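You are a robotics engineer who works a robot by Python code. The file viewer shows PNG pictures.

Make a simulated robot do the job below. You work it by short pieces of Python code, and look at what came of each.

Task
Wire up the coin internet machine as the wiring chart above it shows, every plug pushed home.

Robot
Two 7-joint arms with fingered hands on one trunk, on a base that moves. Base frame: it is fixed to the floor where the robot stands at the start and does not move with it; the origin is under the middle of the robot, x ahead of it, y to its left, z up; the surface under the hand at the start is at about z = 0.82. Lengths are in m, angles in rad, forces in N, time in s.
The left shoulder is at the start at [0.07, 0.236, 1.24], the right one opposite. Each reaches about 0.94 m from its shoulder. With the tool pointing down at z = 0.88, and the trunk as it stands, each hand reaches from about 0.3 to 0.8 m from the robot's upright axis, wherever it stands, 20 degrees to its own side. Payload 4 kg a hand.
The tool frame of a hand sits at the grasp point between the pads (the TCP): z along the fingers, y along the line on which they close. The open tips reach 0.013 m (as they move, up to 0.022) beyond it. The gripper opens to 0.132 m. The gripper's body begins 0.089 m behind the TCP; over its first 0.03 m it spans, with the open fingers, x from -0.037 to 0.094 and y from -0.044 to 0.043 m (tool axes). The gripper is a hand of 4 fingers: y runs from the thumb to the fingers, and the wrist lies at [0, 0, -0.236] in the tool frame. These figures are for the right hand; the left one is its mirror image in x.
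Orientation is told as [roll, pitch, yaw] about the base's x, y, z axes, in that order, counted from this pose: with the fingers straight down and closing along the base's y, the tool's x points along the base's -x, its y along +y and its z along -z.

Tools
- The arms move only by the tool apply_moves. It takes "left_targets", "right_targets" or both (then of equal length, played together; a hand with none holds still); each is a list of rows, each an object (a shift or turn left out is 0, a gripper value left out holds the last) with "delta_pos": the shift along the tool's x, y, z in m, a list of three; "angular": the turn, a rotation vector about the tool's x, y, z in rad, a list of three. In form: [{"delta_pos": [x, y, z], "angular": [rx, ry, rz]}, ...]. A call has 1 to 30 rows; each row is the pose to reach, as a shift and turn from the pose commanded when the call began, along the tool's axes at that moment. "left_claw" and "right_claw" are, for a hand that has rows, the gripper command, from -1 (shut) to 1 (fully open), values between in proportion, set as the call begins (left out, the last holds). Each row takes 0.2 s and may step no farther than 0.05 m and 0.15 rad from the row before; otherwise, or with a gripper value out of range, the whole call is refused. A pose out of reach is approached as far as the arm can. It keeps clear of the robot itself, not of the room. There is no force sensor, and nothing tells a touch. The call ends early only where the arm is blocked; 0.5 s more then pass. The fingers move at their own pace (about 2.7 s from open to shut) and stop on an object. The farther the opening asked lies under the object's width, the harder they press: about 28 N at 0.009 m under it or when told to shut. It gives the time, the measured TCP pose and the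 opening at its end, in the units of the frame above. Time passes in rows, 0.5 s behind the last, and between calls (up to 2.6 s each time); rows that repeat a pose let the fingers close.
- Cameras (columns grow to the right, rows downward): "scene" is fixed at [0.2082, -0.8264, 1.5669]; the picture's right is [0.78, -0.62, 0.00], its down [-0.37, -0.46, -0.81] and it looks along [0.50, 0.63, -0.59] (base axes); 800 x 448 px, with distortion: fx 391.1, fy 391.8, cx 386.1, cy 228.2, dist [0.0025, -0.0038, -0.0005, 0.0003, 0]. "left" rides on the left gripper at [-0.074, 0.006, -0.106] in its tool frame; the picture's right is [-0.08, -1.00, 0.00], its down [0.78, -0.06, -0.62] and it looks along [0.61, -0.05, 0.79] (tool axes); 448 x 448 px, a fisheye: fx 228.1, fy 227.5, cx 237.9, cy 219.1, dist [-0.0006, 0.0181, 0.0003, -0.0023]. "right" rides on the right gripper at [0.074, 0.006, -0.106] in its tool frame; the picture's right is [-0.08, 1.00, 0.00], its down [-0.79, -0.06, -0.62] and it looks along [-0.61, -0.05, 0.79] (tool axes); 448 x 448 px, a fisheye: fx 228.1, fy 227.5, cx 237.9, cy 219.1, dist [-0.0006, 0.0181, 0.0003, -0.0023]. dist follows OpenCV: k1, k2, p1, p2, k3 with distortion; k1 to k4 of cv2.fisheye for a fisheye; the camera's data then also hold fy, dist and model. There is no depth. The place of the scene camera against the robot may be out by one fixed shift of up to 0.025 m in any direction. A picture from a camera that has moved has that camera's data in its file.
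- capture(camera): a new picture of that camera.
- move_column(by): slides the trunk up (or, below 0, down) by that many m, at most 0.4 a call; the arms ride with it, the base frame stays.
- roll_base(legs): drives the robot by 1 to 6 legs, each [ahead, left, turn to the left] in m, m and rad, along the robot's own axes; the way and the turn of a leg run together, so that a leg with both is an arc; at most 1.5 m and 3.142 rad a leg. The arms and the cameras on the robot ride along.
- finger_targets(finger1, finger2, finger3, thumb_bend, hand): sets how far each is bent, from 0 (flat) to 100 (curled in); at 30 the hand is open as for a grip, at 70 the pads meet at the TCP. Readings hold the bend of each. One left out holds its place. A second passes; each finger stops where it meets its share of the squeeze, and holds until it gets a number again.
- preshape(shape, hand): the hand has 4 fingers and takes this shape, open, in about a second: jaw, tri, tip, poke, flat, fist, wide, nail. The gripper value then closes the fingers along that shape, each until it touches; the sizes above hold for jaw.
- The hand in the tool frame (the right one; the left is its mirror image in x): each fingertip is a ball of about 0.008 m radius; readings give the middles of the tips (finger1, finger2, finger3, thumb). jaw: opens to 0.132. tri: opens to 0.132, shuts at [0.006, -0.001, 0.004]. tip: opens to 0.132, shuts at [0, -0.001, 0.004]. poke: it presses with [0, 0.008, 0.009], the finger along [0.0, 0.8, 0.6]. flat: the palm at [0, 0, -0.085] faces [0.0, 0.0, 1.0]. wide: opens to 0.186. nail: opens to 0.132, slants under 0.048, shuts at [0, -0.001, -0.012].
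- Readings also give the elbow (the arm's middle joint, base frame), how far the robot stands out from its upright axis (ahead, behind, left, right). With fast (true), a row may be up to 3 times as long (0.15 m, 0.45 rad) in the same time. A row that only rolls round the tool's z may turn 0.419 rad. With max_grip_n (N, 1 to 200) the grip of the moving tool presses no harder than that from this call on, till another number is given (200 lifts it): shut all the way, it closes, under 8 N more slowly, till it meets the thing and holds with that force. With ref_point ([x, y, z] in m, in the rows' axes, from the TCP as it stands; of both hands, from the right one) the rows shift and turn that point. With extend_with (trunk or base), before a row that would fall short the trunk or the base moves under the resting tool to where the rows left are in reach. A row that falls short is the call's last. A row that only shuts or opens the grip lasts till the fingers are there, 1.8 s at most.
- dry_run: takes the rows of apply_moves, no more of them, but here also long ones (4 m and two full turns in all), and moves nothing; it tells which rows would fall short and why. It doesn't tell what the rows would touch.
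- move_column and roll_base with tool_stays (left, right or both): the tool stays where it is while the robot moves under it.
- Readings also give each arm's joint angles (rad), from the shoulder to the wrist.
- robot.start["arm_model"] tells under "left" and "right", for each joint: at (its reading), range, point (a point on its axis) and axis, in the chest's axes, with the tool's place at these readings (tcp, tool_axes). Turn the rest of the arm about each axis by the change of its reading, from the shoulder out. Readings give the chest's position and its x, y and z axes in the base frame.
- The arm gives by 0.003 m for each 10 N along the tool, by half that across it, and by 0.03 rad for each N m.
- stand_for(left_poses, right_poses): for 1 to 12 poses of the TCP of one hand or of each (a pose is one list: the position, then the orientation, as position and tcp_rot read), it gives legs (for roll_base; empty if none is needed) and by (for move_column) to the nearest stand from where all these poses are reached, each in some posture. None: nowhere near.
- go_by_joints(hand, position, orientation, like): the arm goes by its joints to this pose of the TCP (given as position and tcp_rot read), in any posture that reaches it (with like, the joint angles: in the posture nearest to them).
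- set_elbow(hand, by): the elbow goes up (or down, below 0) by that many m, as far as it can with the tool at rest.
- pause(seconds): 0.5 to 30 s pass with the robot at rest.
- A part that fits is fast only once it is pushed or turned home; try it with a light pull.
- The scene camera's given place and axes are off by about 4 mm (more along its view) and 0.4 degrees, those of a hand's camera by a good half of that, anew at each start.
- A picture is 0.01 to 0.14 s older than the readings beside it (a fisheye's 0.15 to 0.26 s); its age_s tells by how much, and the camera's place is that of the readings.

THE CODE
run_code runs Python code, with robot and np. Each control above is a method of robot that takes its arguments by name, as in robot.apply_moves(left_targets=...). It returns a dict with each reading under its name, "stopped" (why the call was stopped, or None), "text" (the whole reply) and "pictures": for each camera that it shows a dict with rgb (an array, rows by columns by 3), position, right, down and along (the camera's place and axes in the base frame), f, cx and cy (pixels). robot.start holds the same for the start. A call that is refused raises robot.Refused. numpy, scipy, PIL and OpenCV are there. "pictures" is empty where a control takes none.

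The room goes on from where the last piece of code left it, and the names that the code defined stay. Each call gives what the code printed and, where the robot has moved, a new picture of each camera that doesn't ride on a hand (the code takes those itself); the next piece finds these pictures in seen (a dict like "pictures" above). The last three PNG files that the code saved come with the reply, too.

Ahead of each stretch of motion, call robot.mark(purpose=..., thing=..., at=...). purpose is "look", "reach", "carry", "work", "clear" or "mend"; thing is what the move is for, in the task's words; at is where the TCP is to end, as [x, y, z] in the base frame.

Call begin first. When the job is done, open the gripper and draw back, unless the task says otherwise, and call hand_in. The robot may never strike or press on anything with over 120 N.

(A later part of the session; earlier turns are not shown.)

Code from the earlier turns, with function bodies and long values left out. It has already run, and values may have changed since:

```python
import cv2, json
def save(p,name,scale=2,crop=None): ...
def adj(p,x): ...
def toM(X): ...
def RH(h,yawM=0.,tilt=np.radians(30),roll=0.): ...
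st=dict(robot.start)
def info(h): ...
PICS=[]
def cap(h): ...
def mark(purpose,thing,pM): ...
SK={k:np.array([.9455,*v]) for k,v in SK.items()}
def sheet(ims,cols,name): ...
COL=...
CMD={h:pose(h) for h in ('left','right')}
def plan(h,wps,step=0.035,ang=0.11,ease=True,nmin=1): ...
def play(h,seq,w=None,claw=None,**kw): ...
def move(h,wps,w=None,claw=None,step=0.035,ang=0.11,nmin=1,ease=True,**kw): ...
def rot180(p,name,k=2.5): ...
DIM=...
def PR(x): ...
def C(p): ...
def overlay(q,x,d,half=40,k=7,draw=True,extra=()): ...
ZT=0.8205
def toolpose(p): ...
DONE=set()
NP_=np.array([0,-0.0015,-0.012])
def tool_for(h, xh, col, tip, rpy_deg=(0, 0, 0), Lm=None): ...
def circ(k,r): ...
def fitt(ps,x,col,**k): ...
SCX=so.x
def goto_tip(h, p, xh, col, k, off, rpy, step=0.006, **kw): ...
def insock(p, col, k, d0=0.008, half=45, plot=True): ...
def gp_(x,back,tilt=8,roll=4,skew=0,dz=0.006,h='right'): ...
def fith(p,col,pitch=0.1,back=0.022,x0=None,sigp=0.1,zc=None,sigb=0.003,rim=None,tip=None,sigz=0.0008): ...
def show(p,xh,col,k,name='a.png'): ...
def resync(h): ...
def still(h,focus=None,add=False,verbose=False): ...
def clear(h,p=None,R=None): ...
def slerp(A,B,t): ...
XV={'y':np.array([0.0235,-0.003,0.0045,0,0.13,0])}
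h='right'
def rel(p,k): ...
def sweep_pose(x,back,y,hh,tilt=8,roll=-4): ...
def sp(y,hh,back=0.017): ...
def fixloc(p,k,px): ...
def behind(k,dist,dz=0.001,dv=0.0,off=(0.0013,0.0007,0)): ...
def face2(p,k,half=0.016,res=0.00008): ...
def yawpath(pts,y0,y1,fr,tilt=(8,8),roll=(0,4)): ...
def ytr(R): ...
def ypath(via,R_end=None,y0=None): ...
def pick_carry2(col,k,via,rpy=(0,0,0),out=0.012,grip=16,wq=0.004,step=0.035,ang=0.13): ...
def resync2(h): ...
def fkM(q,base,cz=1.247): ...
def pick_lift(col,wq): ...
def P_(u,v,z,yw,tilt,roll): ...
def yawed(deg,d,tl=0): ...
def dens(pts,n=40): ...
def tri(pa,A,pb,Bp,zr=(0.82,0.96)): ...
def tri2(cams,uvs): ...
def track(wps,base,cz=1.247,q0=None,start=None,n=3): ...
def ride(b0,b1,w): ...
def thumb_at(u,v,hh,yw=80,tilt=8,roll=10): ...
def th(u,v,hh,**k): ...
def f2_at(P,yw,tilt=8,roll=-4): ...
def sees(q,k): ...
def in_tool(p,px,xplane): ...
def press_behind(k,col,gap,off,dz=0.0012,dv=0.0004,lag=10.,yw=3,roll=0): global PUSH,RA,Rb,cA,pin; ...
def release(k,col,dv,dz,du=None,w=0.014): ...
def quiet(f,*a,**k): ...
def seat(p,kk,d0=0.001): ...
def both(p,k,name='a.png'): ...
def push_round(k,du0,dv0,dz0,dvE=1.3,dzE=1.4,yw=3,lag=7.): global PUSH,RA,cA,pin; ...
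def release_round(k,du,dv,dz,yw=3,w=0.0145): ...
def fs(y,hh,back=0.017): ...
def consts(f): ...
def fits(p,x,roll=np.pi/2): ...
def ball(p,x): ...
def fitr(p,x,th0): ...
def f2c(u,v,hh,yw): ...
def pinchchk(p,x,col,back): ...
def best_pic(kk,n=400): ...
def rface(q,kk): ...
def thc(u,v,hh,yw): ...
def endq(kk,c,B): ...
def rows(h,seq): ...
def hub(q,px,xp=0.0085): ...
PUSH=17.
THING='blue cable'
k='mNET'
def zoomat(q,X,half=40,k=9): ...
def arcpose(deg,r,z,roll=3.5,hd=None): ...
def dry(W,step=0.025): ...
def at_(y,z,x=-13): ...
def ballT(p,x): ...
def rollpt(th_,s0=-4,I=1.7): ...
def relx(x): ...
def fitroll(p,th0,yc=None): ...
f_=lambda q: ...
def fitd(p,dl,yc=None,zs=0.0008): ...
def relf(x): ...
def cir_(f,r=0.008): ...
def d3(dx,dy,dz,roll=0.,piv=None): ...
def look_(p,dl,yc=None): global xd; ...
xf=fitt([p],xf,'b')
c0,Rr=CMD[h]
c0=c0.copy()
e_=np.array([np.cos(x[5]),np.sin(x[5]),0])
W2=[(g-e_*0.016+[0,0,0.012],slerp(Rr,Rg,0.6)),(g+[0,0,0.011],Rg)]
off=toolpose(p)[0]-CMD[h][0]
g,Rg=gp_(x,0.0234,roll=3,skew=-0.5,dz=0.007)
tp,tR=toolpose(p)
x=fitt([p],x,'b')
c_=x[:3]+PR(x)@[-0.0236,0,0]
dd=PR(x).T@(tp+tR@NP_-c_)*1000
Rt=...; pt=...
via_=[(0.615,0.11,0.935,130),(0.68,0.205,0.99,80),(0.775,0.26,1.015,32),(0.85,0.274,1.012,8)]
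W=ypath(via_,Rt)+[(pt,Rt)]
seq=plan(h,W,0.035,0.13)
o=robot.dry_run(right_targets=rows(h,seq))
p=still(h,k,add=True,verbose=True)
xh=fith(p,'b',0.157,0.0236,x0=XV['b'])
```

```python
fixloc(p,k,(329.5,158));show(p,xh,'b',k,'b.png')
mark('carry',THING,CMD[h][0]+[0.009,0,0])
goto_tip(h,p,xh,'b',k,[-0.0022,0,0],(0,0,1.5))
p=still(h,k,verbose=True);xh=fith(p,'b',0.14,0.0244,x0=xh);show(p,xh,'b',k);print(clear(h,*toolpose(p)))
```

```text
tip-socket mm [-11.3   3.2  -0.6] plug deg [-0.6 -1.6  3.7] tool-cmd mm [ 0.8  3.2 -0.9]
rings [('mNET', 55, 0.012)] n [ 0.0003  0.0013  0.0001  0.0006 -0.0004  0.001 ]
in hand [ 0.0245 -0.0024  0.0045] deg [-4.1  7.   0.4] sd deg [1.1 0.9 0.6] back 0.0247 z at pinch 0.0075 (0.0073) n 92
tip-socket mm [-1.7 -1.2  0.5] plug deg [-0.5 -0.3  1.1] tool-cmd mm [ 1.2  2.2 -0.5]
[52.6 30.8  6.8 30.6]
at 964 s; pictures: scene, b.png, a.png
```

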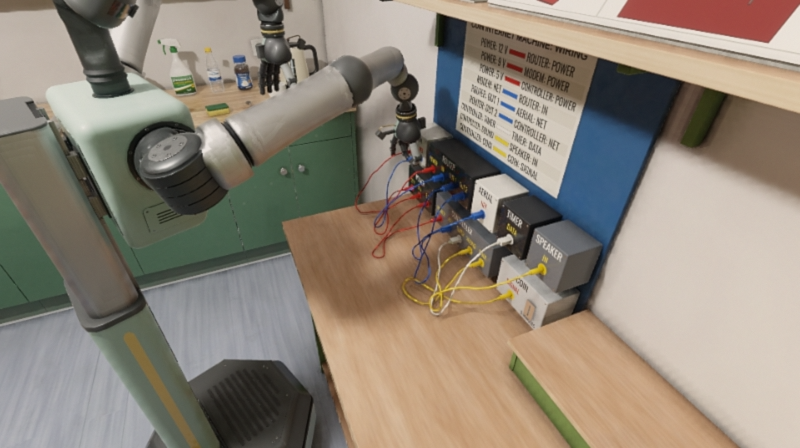

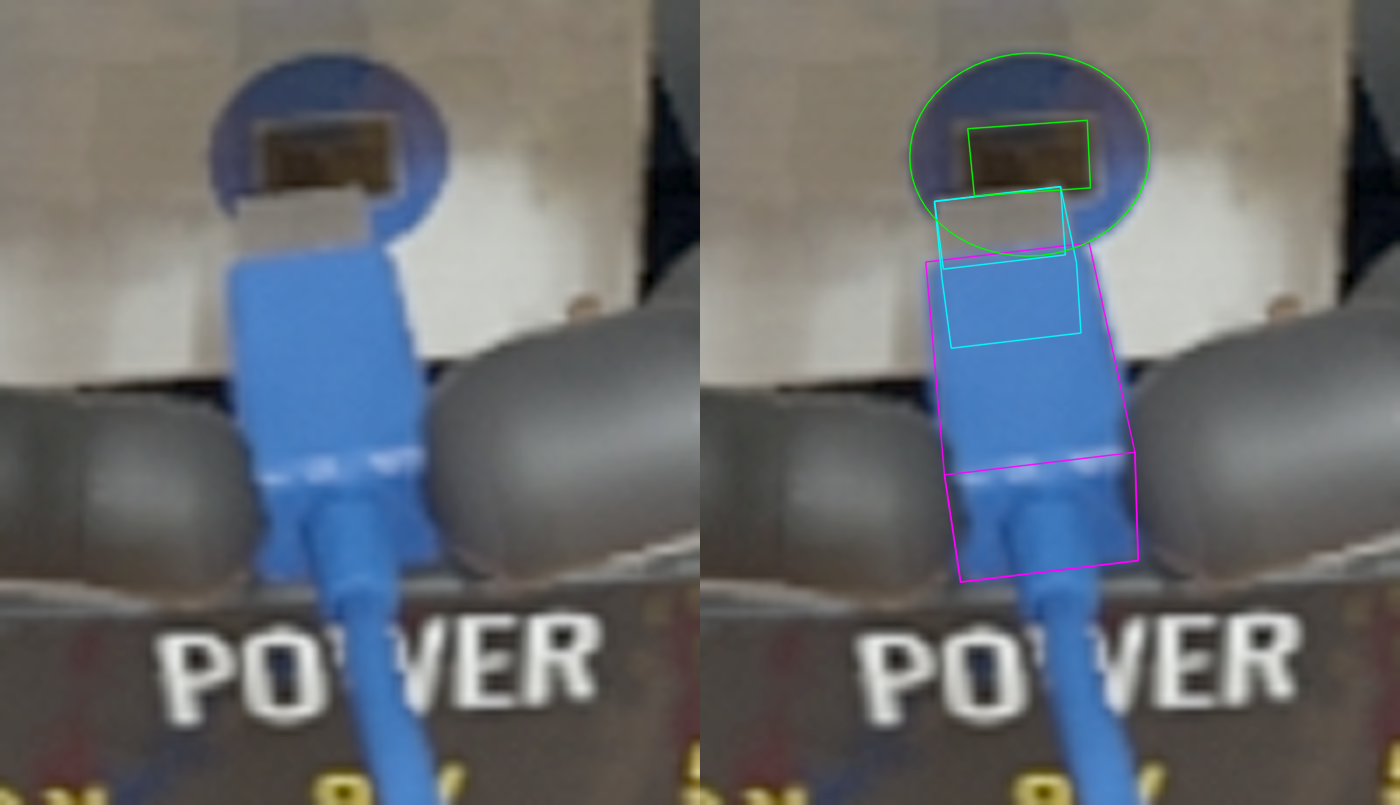

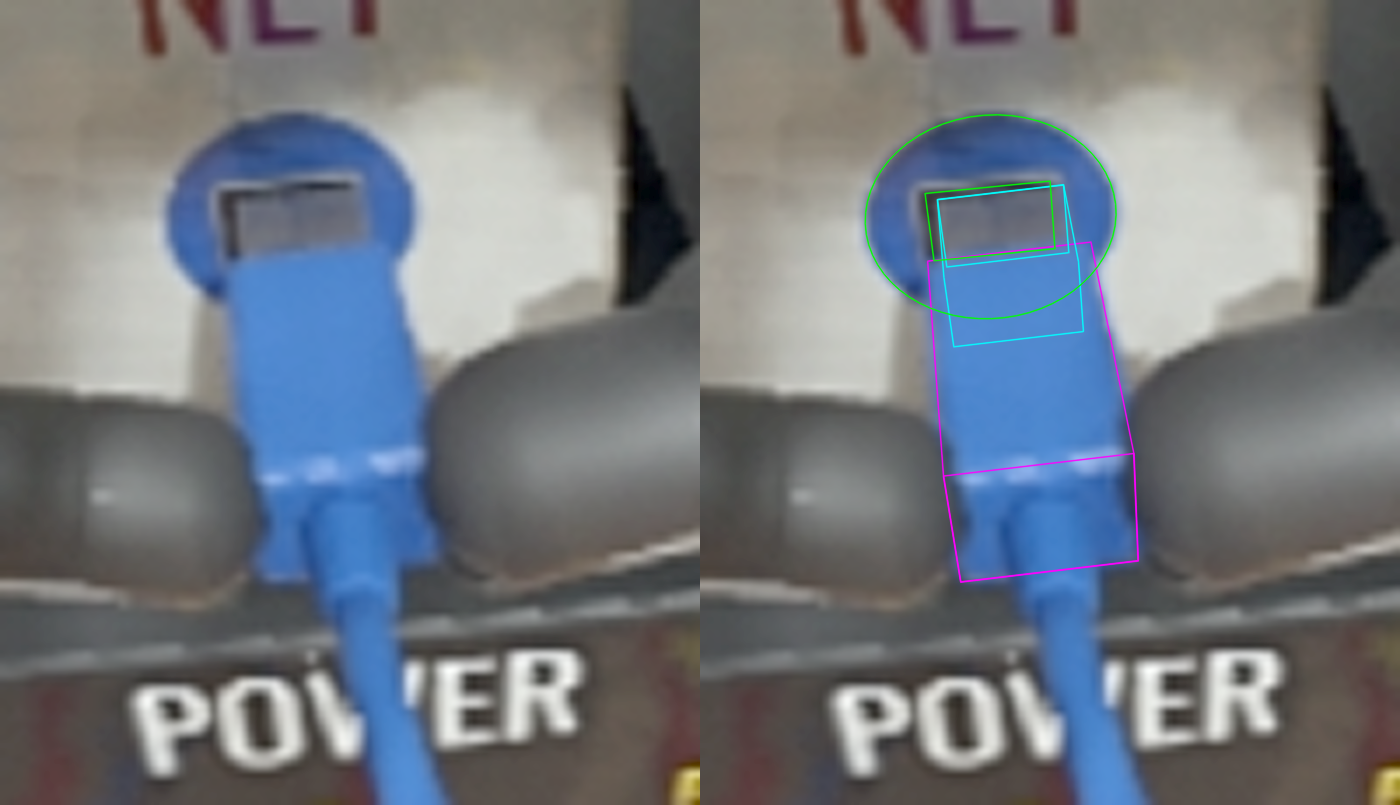

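```python
cA,RA=CMD[h];cA=cA.copy();pin=cA+RA@NP_
dv,dz=1.1,-0.3
mark('work',THING,cA+[0.013,0,0])
play(h,[yawed(0,[0.2,dv,dz]),yawed(0,[2.7,dv,dz]),yawed(0,[5.2,dv,dz])])
p=still(h,k,verbose=True);xh=fith(p,'b',0.14,0.0244,x0=xh);show(p,xh,'b',k);print(clear(h,*toolpose(p)),rel(p,k))
```

```text
rings [('mNET', 55, 0.012)] n [-0.0001  0.0015 -0.0004  0.0008  0.0005  0.0008]
in hand [ 0.0238 -0.0023  0.0044] deg [-4.2  9.1 -0.4] sd deg [1.2 0.8 0.7] back 0.0241 z at pinch 0.0082 (0.0083) n 79
tip-socket mm [ 2.5 -0.5 -0.6] plug deg [-0.4  1.7  0.4] tool-cmd mm [ 0.9  2.  -0.7]
[47.6 27.   1.8 25.8] [-34.1  -0.3   4.3]
at 966 s; pictures: scene, a.png
```

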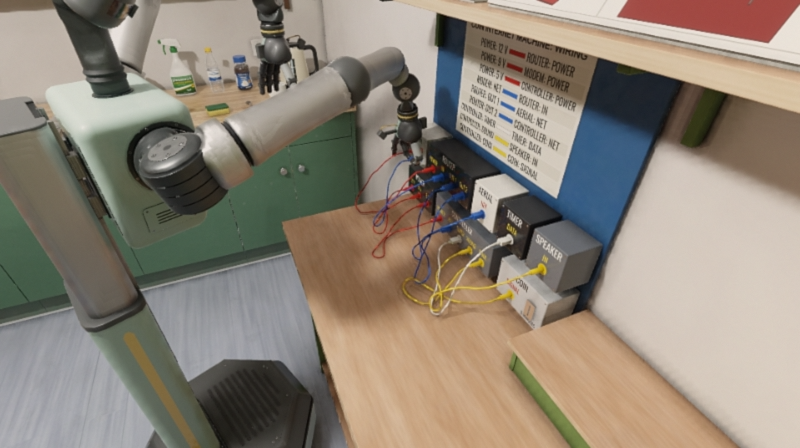

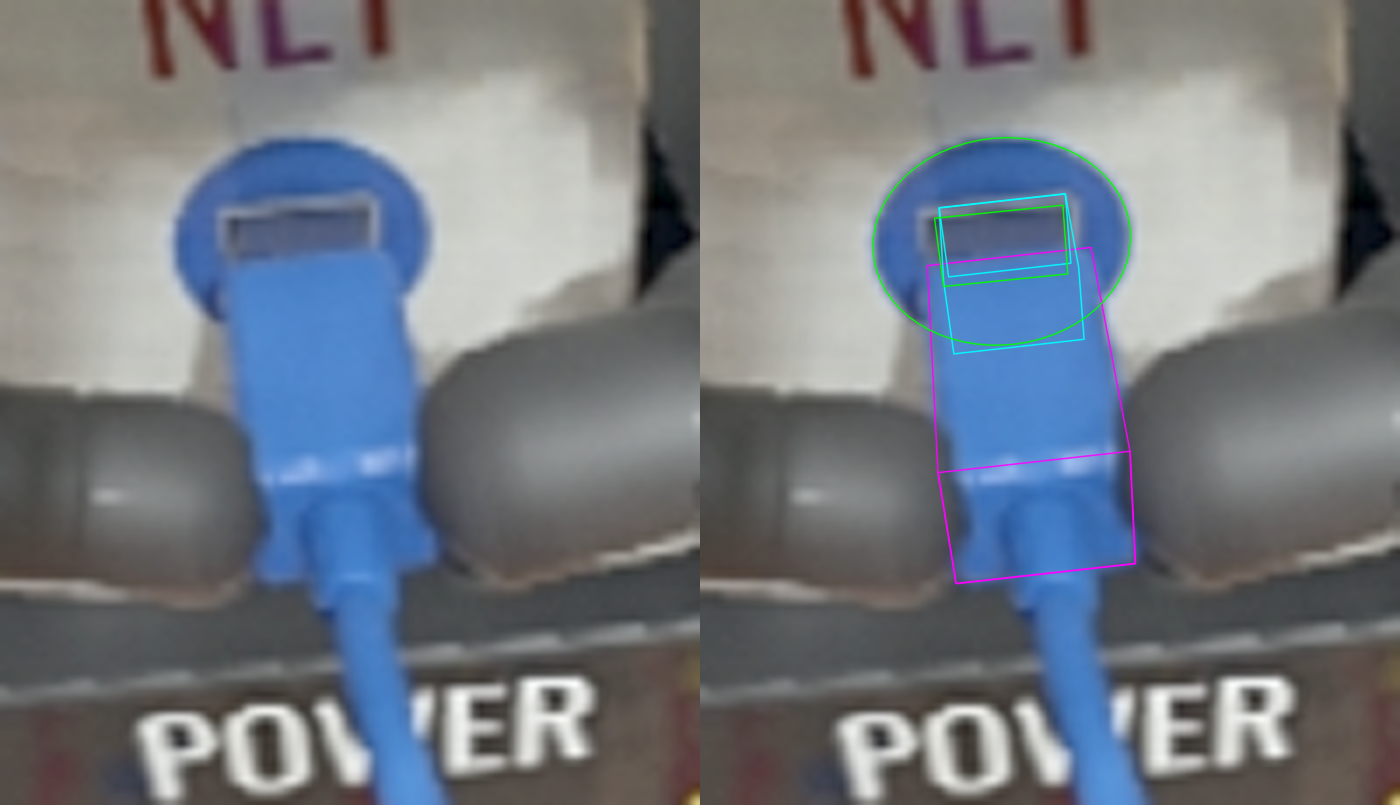

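```python
play(h,[yawed(.7,[7.8,dv+0.2,dz-0.2],-.3),yawed(1.5,[10.2,dv+0.3,dz-0.3],-.6),yawed(2.2,[12.6,dv+0.3,dz-0.3],-1)],w=0,max_grip_n=24)
p=still(h,k,verbose=True);print(rel(p,k),clear(h,*toolpose(p)),((toolpose(p)[0]-CMD[h][0])*1000).round(1),st['right_grip_width'])
xw=insock(p,'b',k,d0=0.006);rot180(p,'b.png',2)
```

```text
rings [('mNET', 55, 0.012)] n [ 0.0003  0.0013  0.0001  0.0006 -0.0003  0.0008]
[-29.   -0.2   4.5] [45.3 22.3 -0.5 20.2] [-1.4  1.9 -0.1] 0.0082
mNET gap mm 4.6 (sd 0.5) pitch 1.3 (sd 1.0) yaw 2.3 n 106
at 967 s; pictures: scene, a.png, b.png
```

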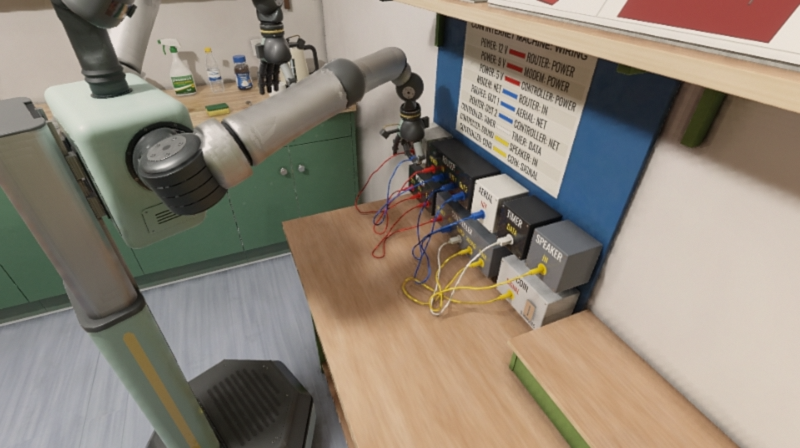

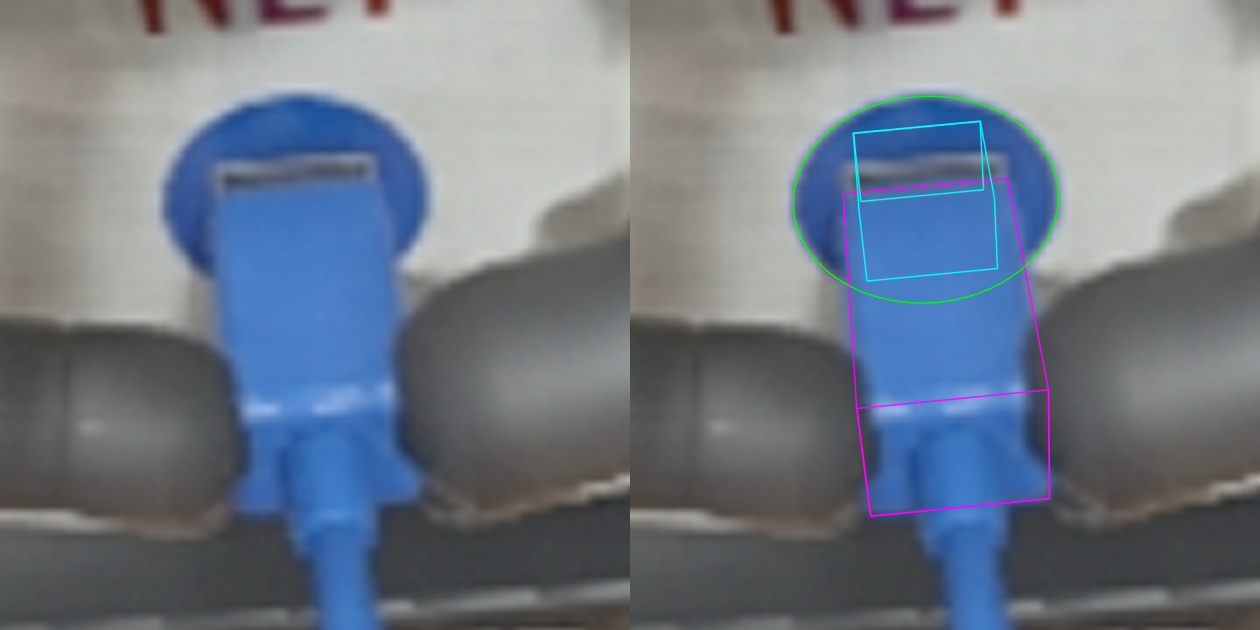

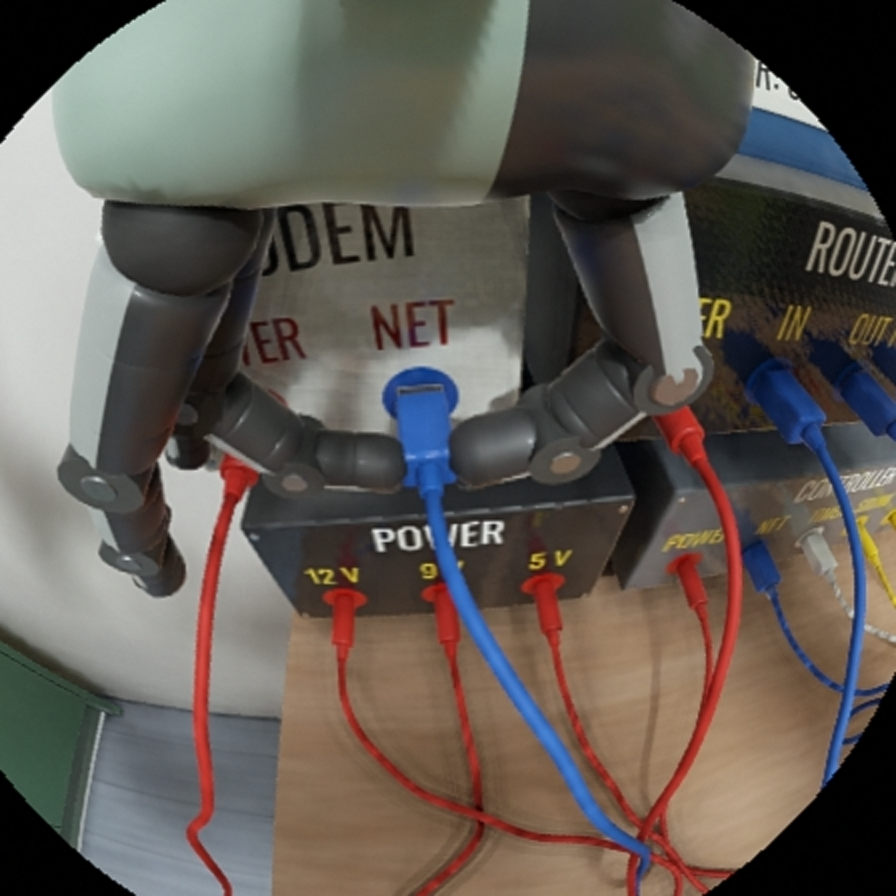

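```python
play(h,[yawed(2,[9.9,dv+0.3,dz-0.3],-.3)]);play(h,[CMD[h]],w=0.017)
p=still(h,k,verbose=True);off=(toolpose(p)[0]-CMD[h][0])*1000;print(rel(p,k),off.round(1))
xw=insock(p,'b',k,d0=0.006);rot180(p,'b.png',2)
```

```text
rings [('mNET', 55, 0.0121)] n [ 0.0005  0.0013  0.0003  0.0005 -0.0007  0.0009]
[-30.1  -0.6   5.4] [0.2 1.4 0.8]
mNET gap mm 6.0 (sd 0.4) pitch 1.2 (sd 0.8) yaw 1.4 n 126
at 970 s; pictures: scene, a.png, b.png
```

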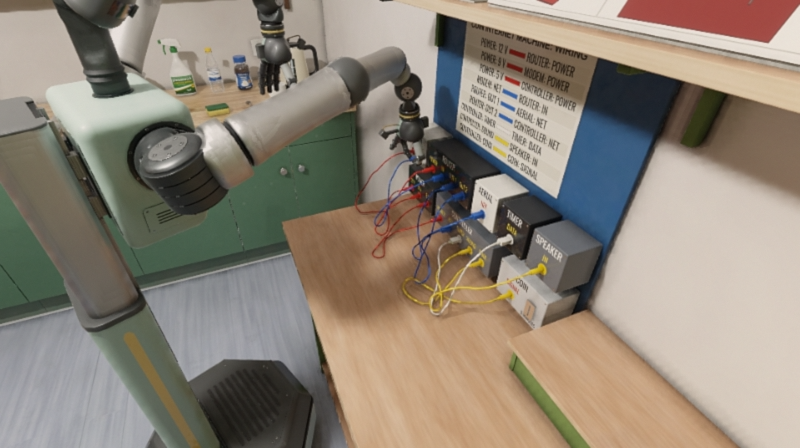

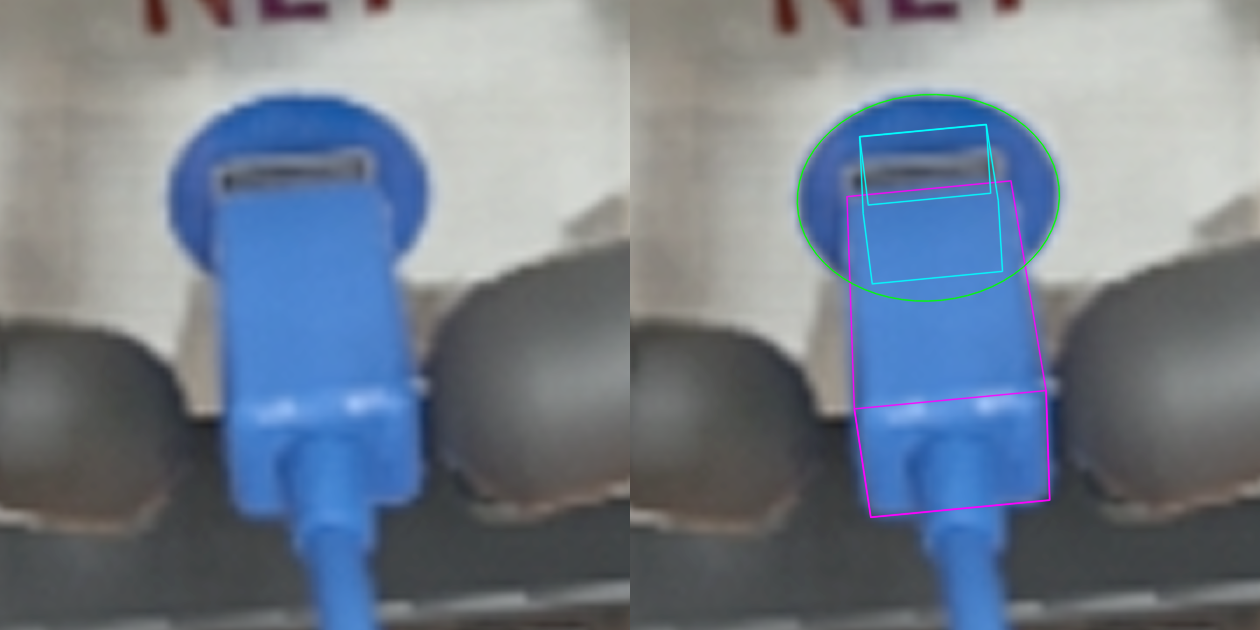

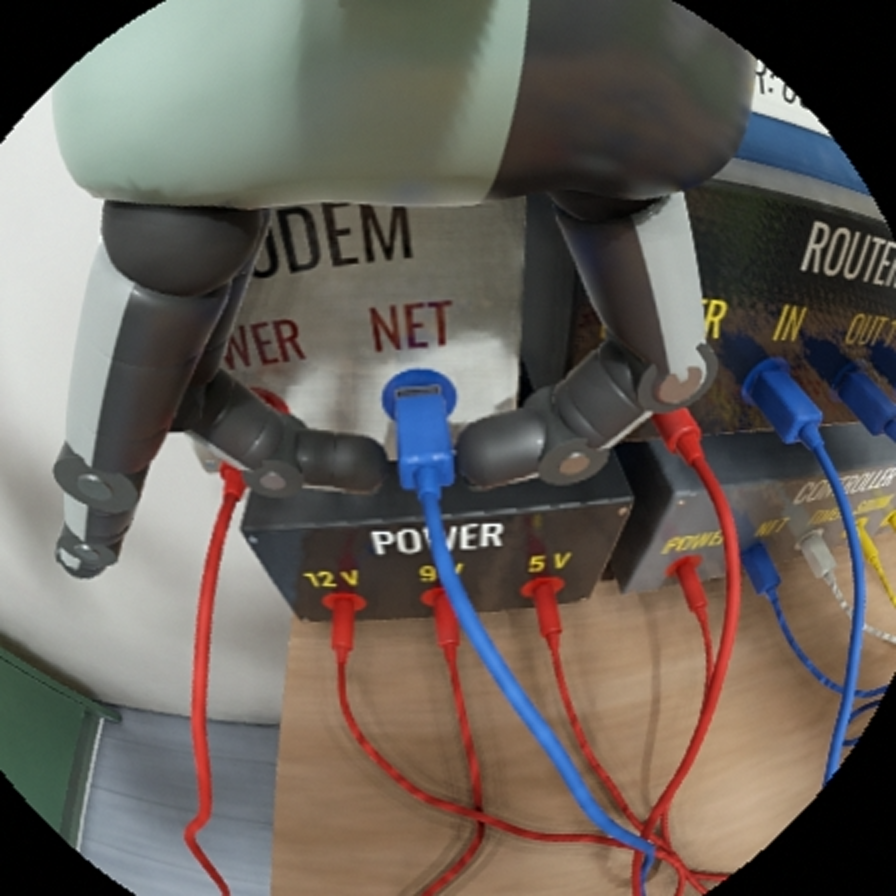

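```python
mark('work',THING,CMD[h][0]+[0.004,0,-0.004])
p=press_behind(k,'b',0.0064,np.array([0.4,1.5,0.4]),dz=0.0003,dv=0.0006);rot180(p,'b.png',2)
```

```text
rings [('mNET', 53, 0.012)] n [ 0.0002  0.0011 -0.      0.0005 -0.0002  0.0008]
[-33.    1.9  -1.1] [50.3 25.5  4.5 25.5] [-9.1  3.  -1.1]
mNET gap mm 0.0 (sd 0.5) pitch 1.3 (sd 1.0) yaw -3.3 n 73
mNET cam rel [-118.    5.   83.]
at 975 s; pictures: scene, a.png, b.png
```

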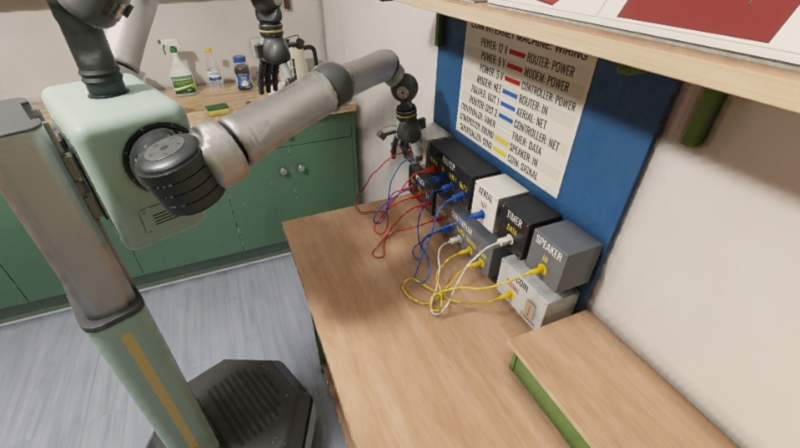

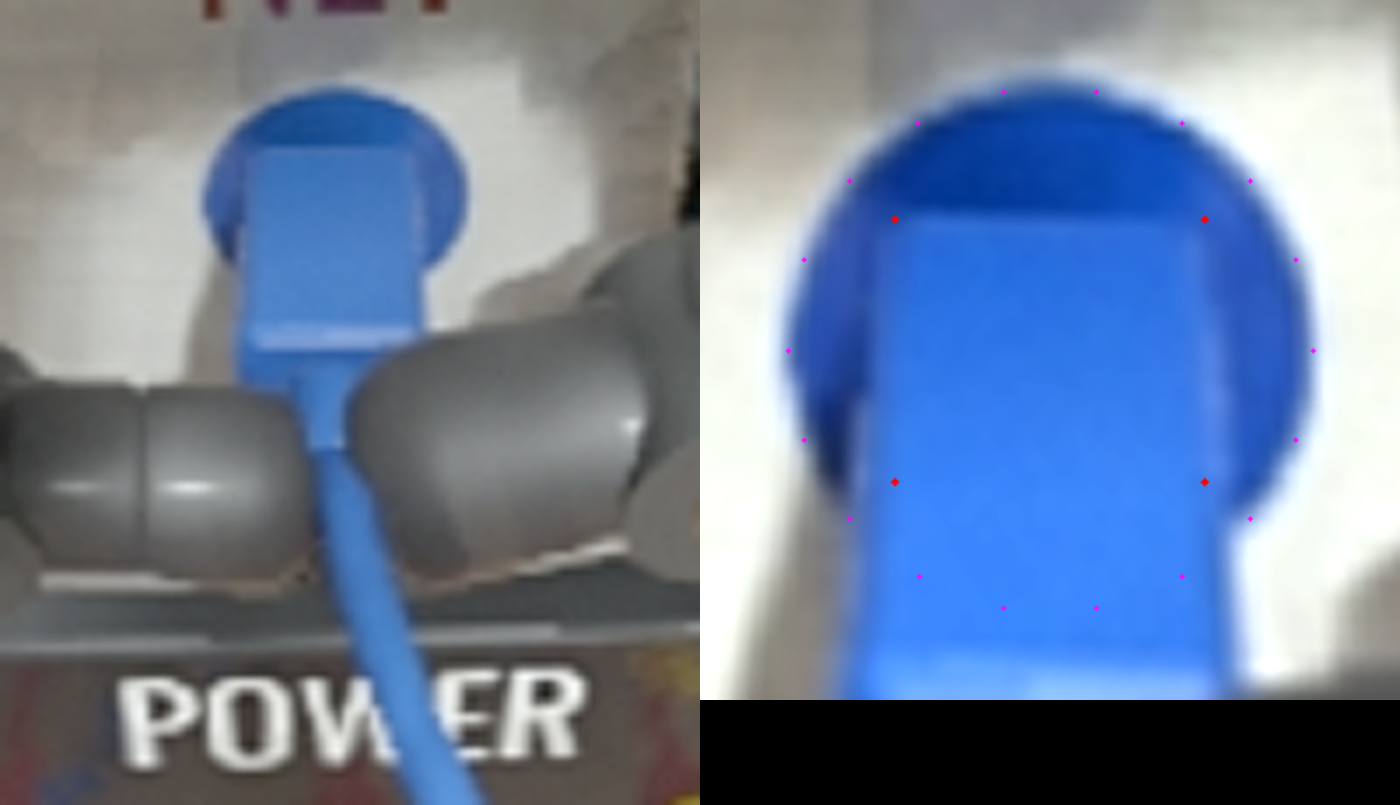

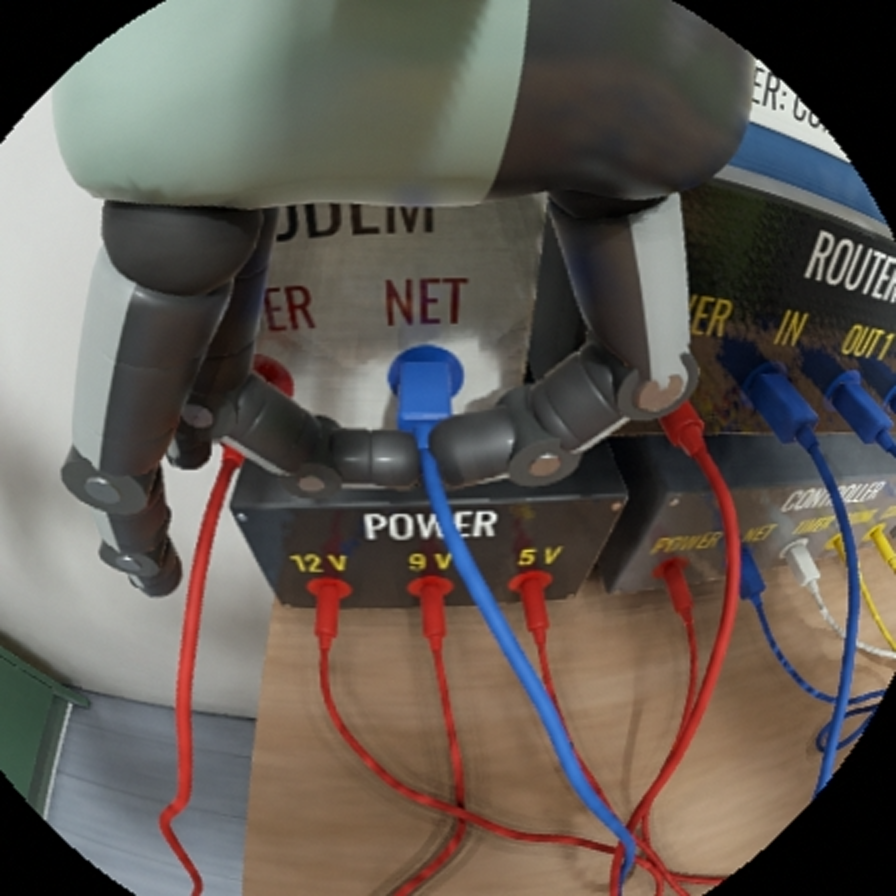

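```python
mark('clear',THING,CMD[h][0]-[0.009,0,0])
p=release(k,'b',-0.3,-0.6,du=PUSH-9.5);rot180(p,'b.png',2)
```

```text
rings [('mNET', 55, 0.0121)] n [-0.      0.0018 -0.0004  0.0007  0.0005  0.0009]
[-33.2   0.3  -0.3] [-0.   1.5  0.4]
mNET gap mm 0.9 (sd 0.4) pitch -0.0 (sd 0.7) yaw -0.6 n 125
mNET cam rel [-121.    2.   81.]
at 977 s; pictures: scene, a.png, b.png
```

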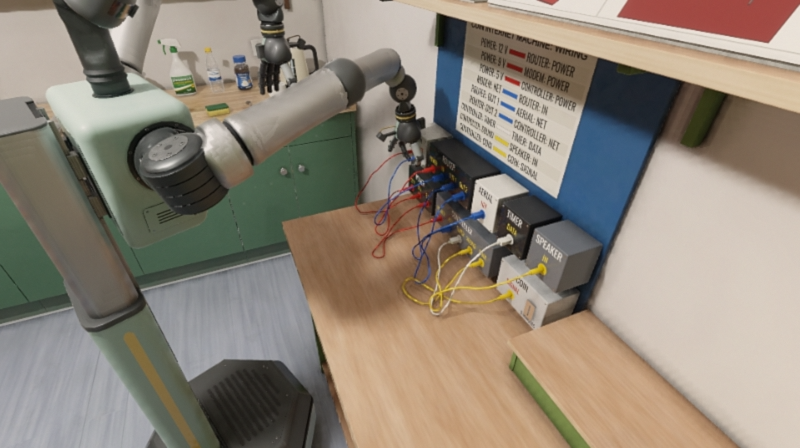

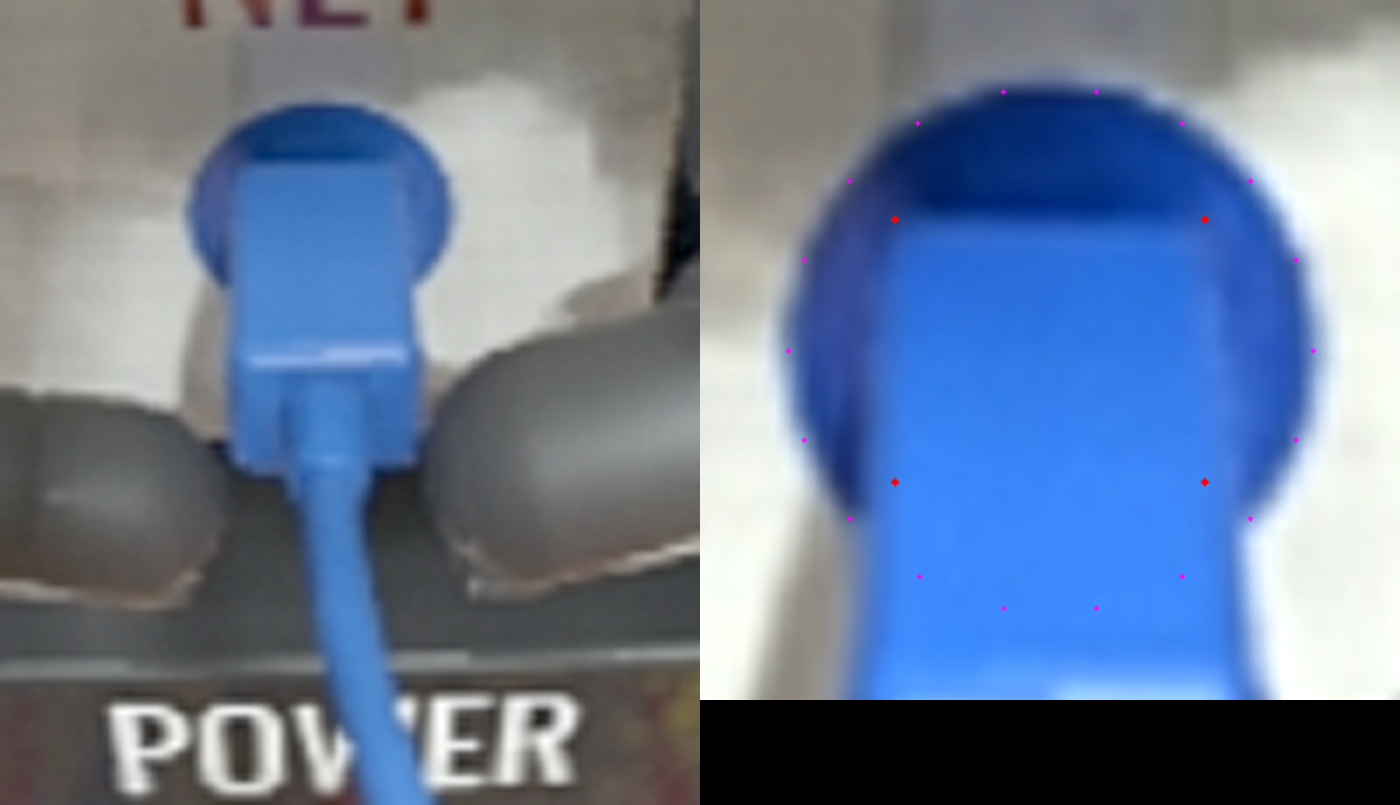

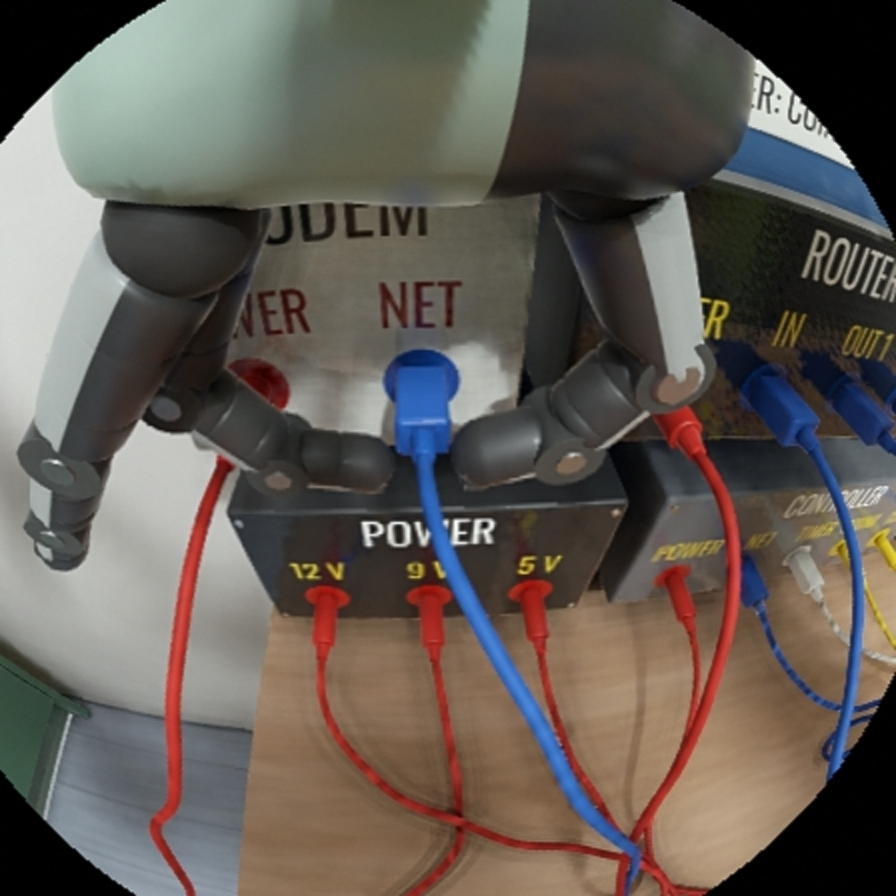

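```python
DONE.add('mNET')
c0,Rr=CMD[h];c0=c0.copy()
L1=(np.array([0.865,0.235,1.035]),RH(h,np.radians(0),np.radians(4),0))
W=[(c0+[-0.012,0,0.02],Rr),(np.array([0.882,0.272,1.03]),Rr),L1]
assert dry(W).startswith('every')
mark('clear',THING,L1[0]);move(h,W,step=0.018)
p=still(h);rot180(p,'b.png',2.4);PL1=p
def check(p,ks,name='a.png'):
    ims=[]
    for kk in ks:
        q,r_=seat(p,kk);print(kk,r_,'dist',round(float(np.linalg.norm(toM(p['position'])-SK[kk])),3))
        im=rface(q,kk) if DIM[COL[kk]]['round'] else cv2.resize(quiet(face2,q,kk),(520,520))
        im=cv2.resize(im,(380,380));cv2.putText(im,kk,(6,24),cv2.FONT_HERSHEY_SIMPLEX,0.8,(0,255,0),2);ims.append(im)
    while len(ims)%4:ims.append(np.zeros_like(ims[0]))
    sheet(ims,4,name)
check(p,['mPOW','mNET','rPOW','rIN','12V','9V','5V','cPOW'])
```

```text
mPOW [-1.5 -1.4  2.5] dist 0.225
mPOW cam rel [-159.  -91.  130.]
mNET [-8.3  6.8 -1.9] dist 0.209
rPOW [ 1.   1.2 -0.6] dist 0.211
rPOW cam rel [-159.   46.  130.]
rIN [ 5.9 -0.5 -1.3] dist 0.229
12V [-0.4  0.   0.4] dist 0.322
12V cam rel [-159.  -87.  265.]
9V [-4.9 -1.2  3.2] dist 0.311
9V cam rel [-159.  -32.  265.]
5V [0.1 0.2 0.7] dist 0.311
5V cam rel [-159.   24.  265.]
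cPOW [-0.1 -0.1  0.4] dist 0.33
cPOW cam rel [-158.  114.  265.]
at 980 s; pictures: scene, b.png, a.png
```

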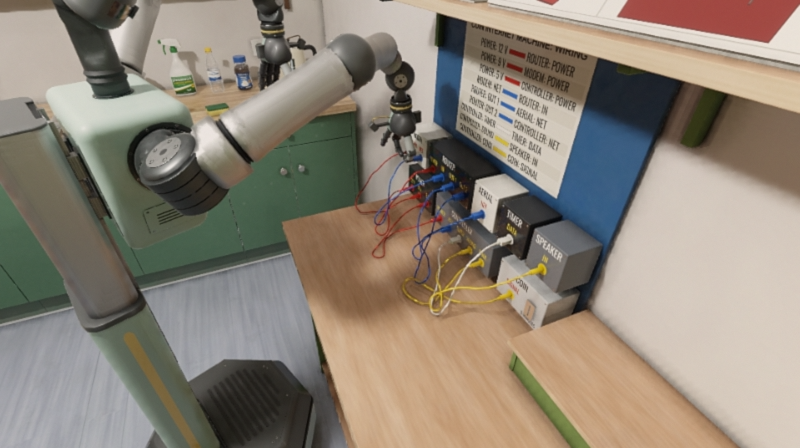

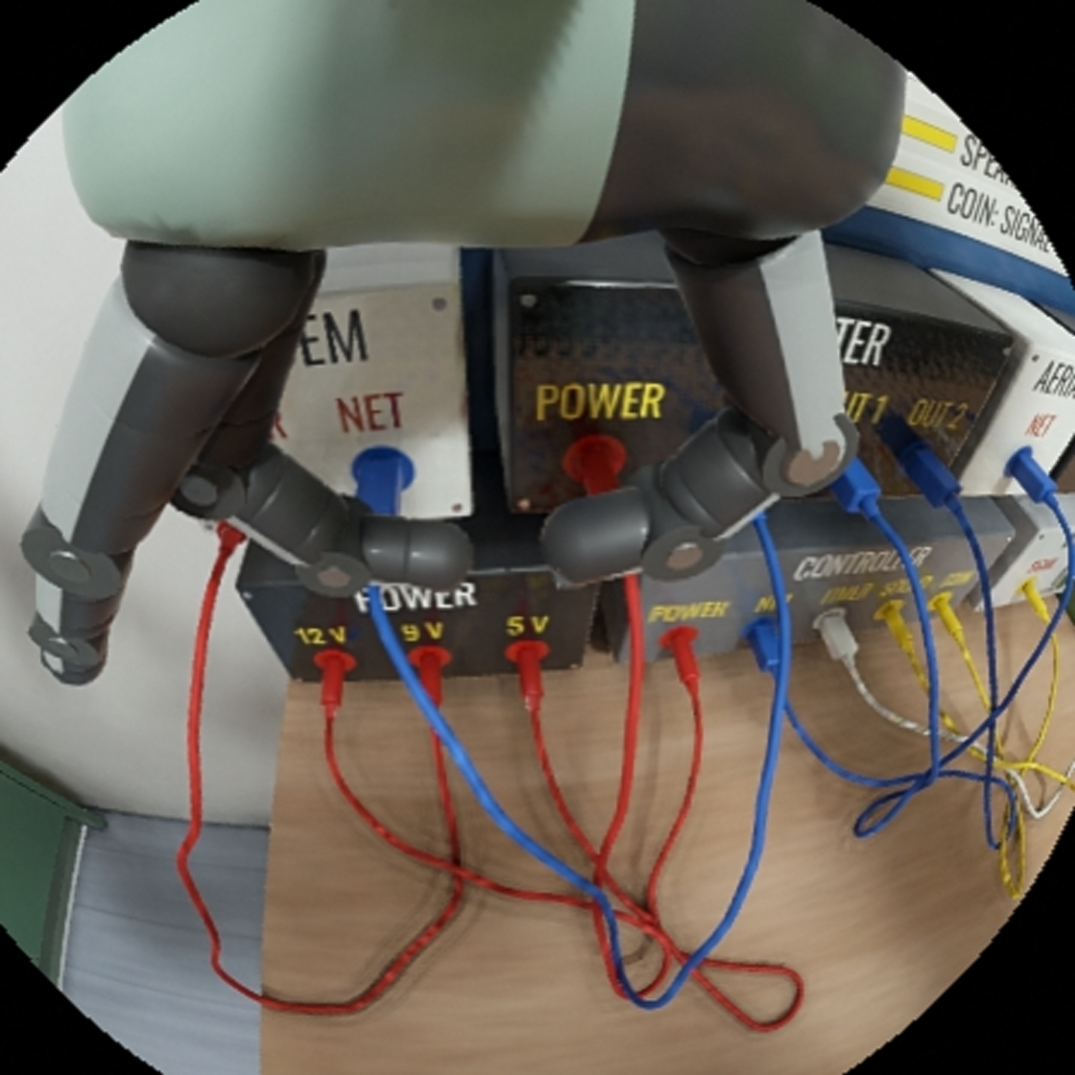

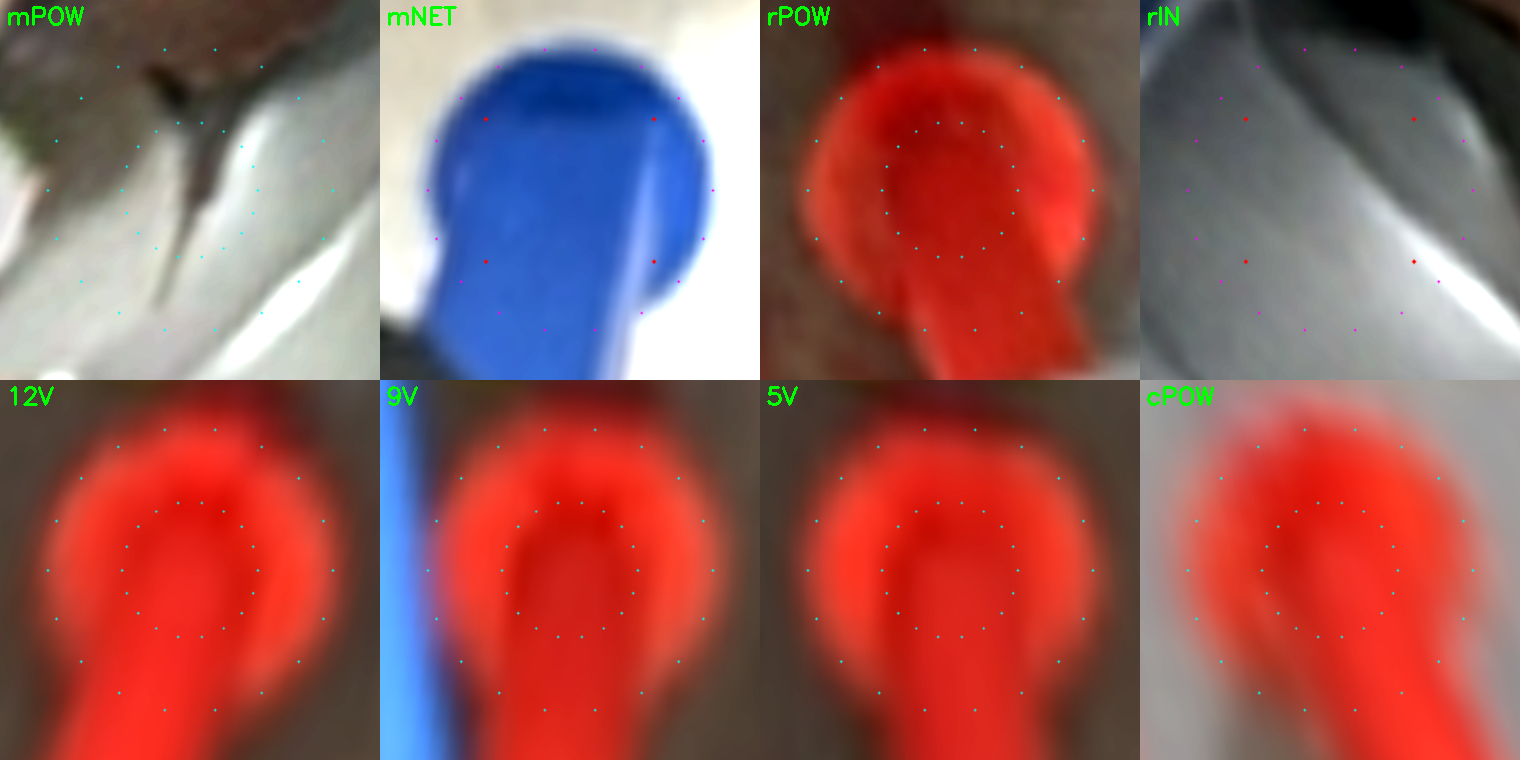

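```python
def ov(q,kk,half=30,k_=8):
    d=DIM[COL[kk]];x_=np.r_[SK[kk]-[0.0005,0,0],0,0,0]
    return [overlay(C(q),x_,d,half=half,k=k_,draw=dr,extra=[circ(kk,0.012)] if dr else []) for dr in (False,True)]
pR=[q for q in PICS if q.get('h')=='right' and abs(q['tcp'][0]-0.9065)<0.01][-1]
cands=[q for q in PICS[-40:] if q.get('h')=='right'];print([(q['id'],q['tcp'].round(3)) for q in cands][-14:])
pre=[q for q in cands if q['tcp'][2]<1.0][-1]
print(seat(pre,'rIN')[1])
sheet(ov(PL1,'mPOW')+ov(pre,'rIN'),2,'a.png')
ps_=adj(cap('scene'),SCX);save(ps_['rgb'][130:330,340:570].copy(),'b.png',6)
```

```text
[(482, array([0.909, 0.276, 1.   ])), (483, array([0.915, 0.276, 0.999])), (484, array([0.913, 0.276, 1.001])), (485, array([0.911, 0.278, 0.994])), (486, array([0.91 , 0.276, 0.996])), (487, array([0.865, 0.234, 1.036])), (488, array([0.865, 0.234, 1.036])), (489, array([0.865, 0.234, 1.036])), (490, array([0.865, 0.234, 1.036])), (491, array([0.865, 0.234, 1.036])), (492, array([0.865, 0.234, 1.036])), (493, array([0.865, 0.234, 1.036])), (494, array([0.865, 0.234, 1.036])), (495, array([0.865, 0.234, 1.036]))]
[ 0.7  0.1 -0. ]
at 980 s; pictures: a.png, b.png
```

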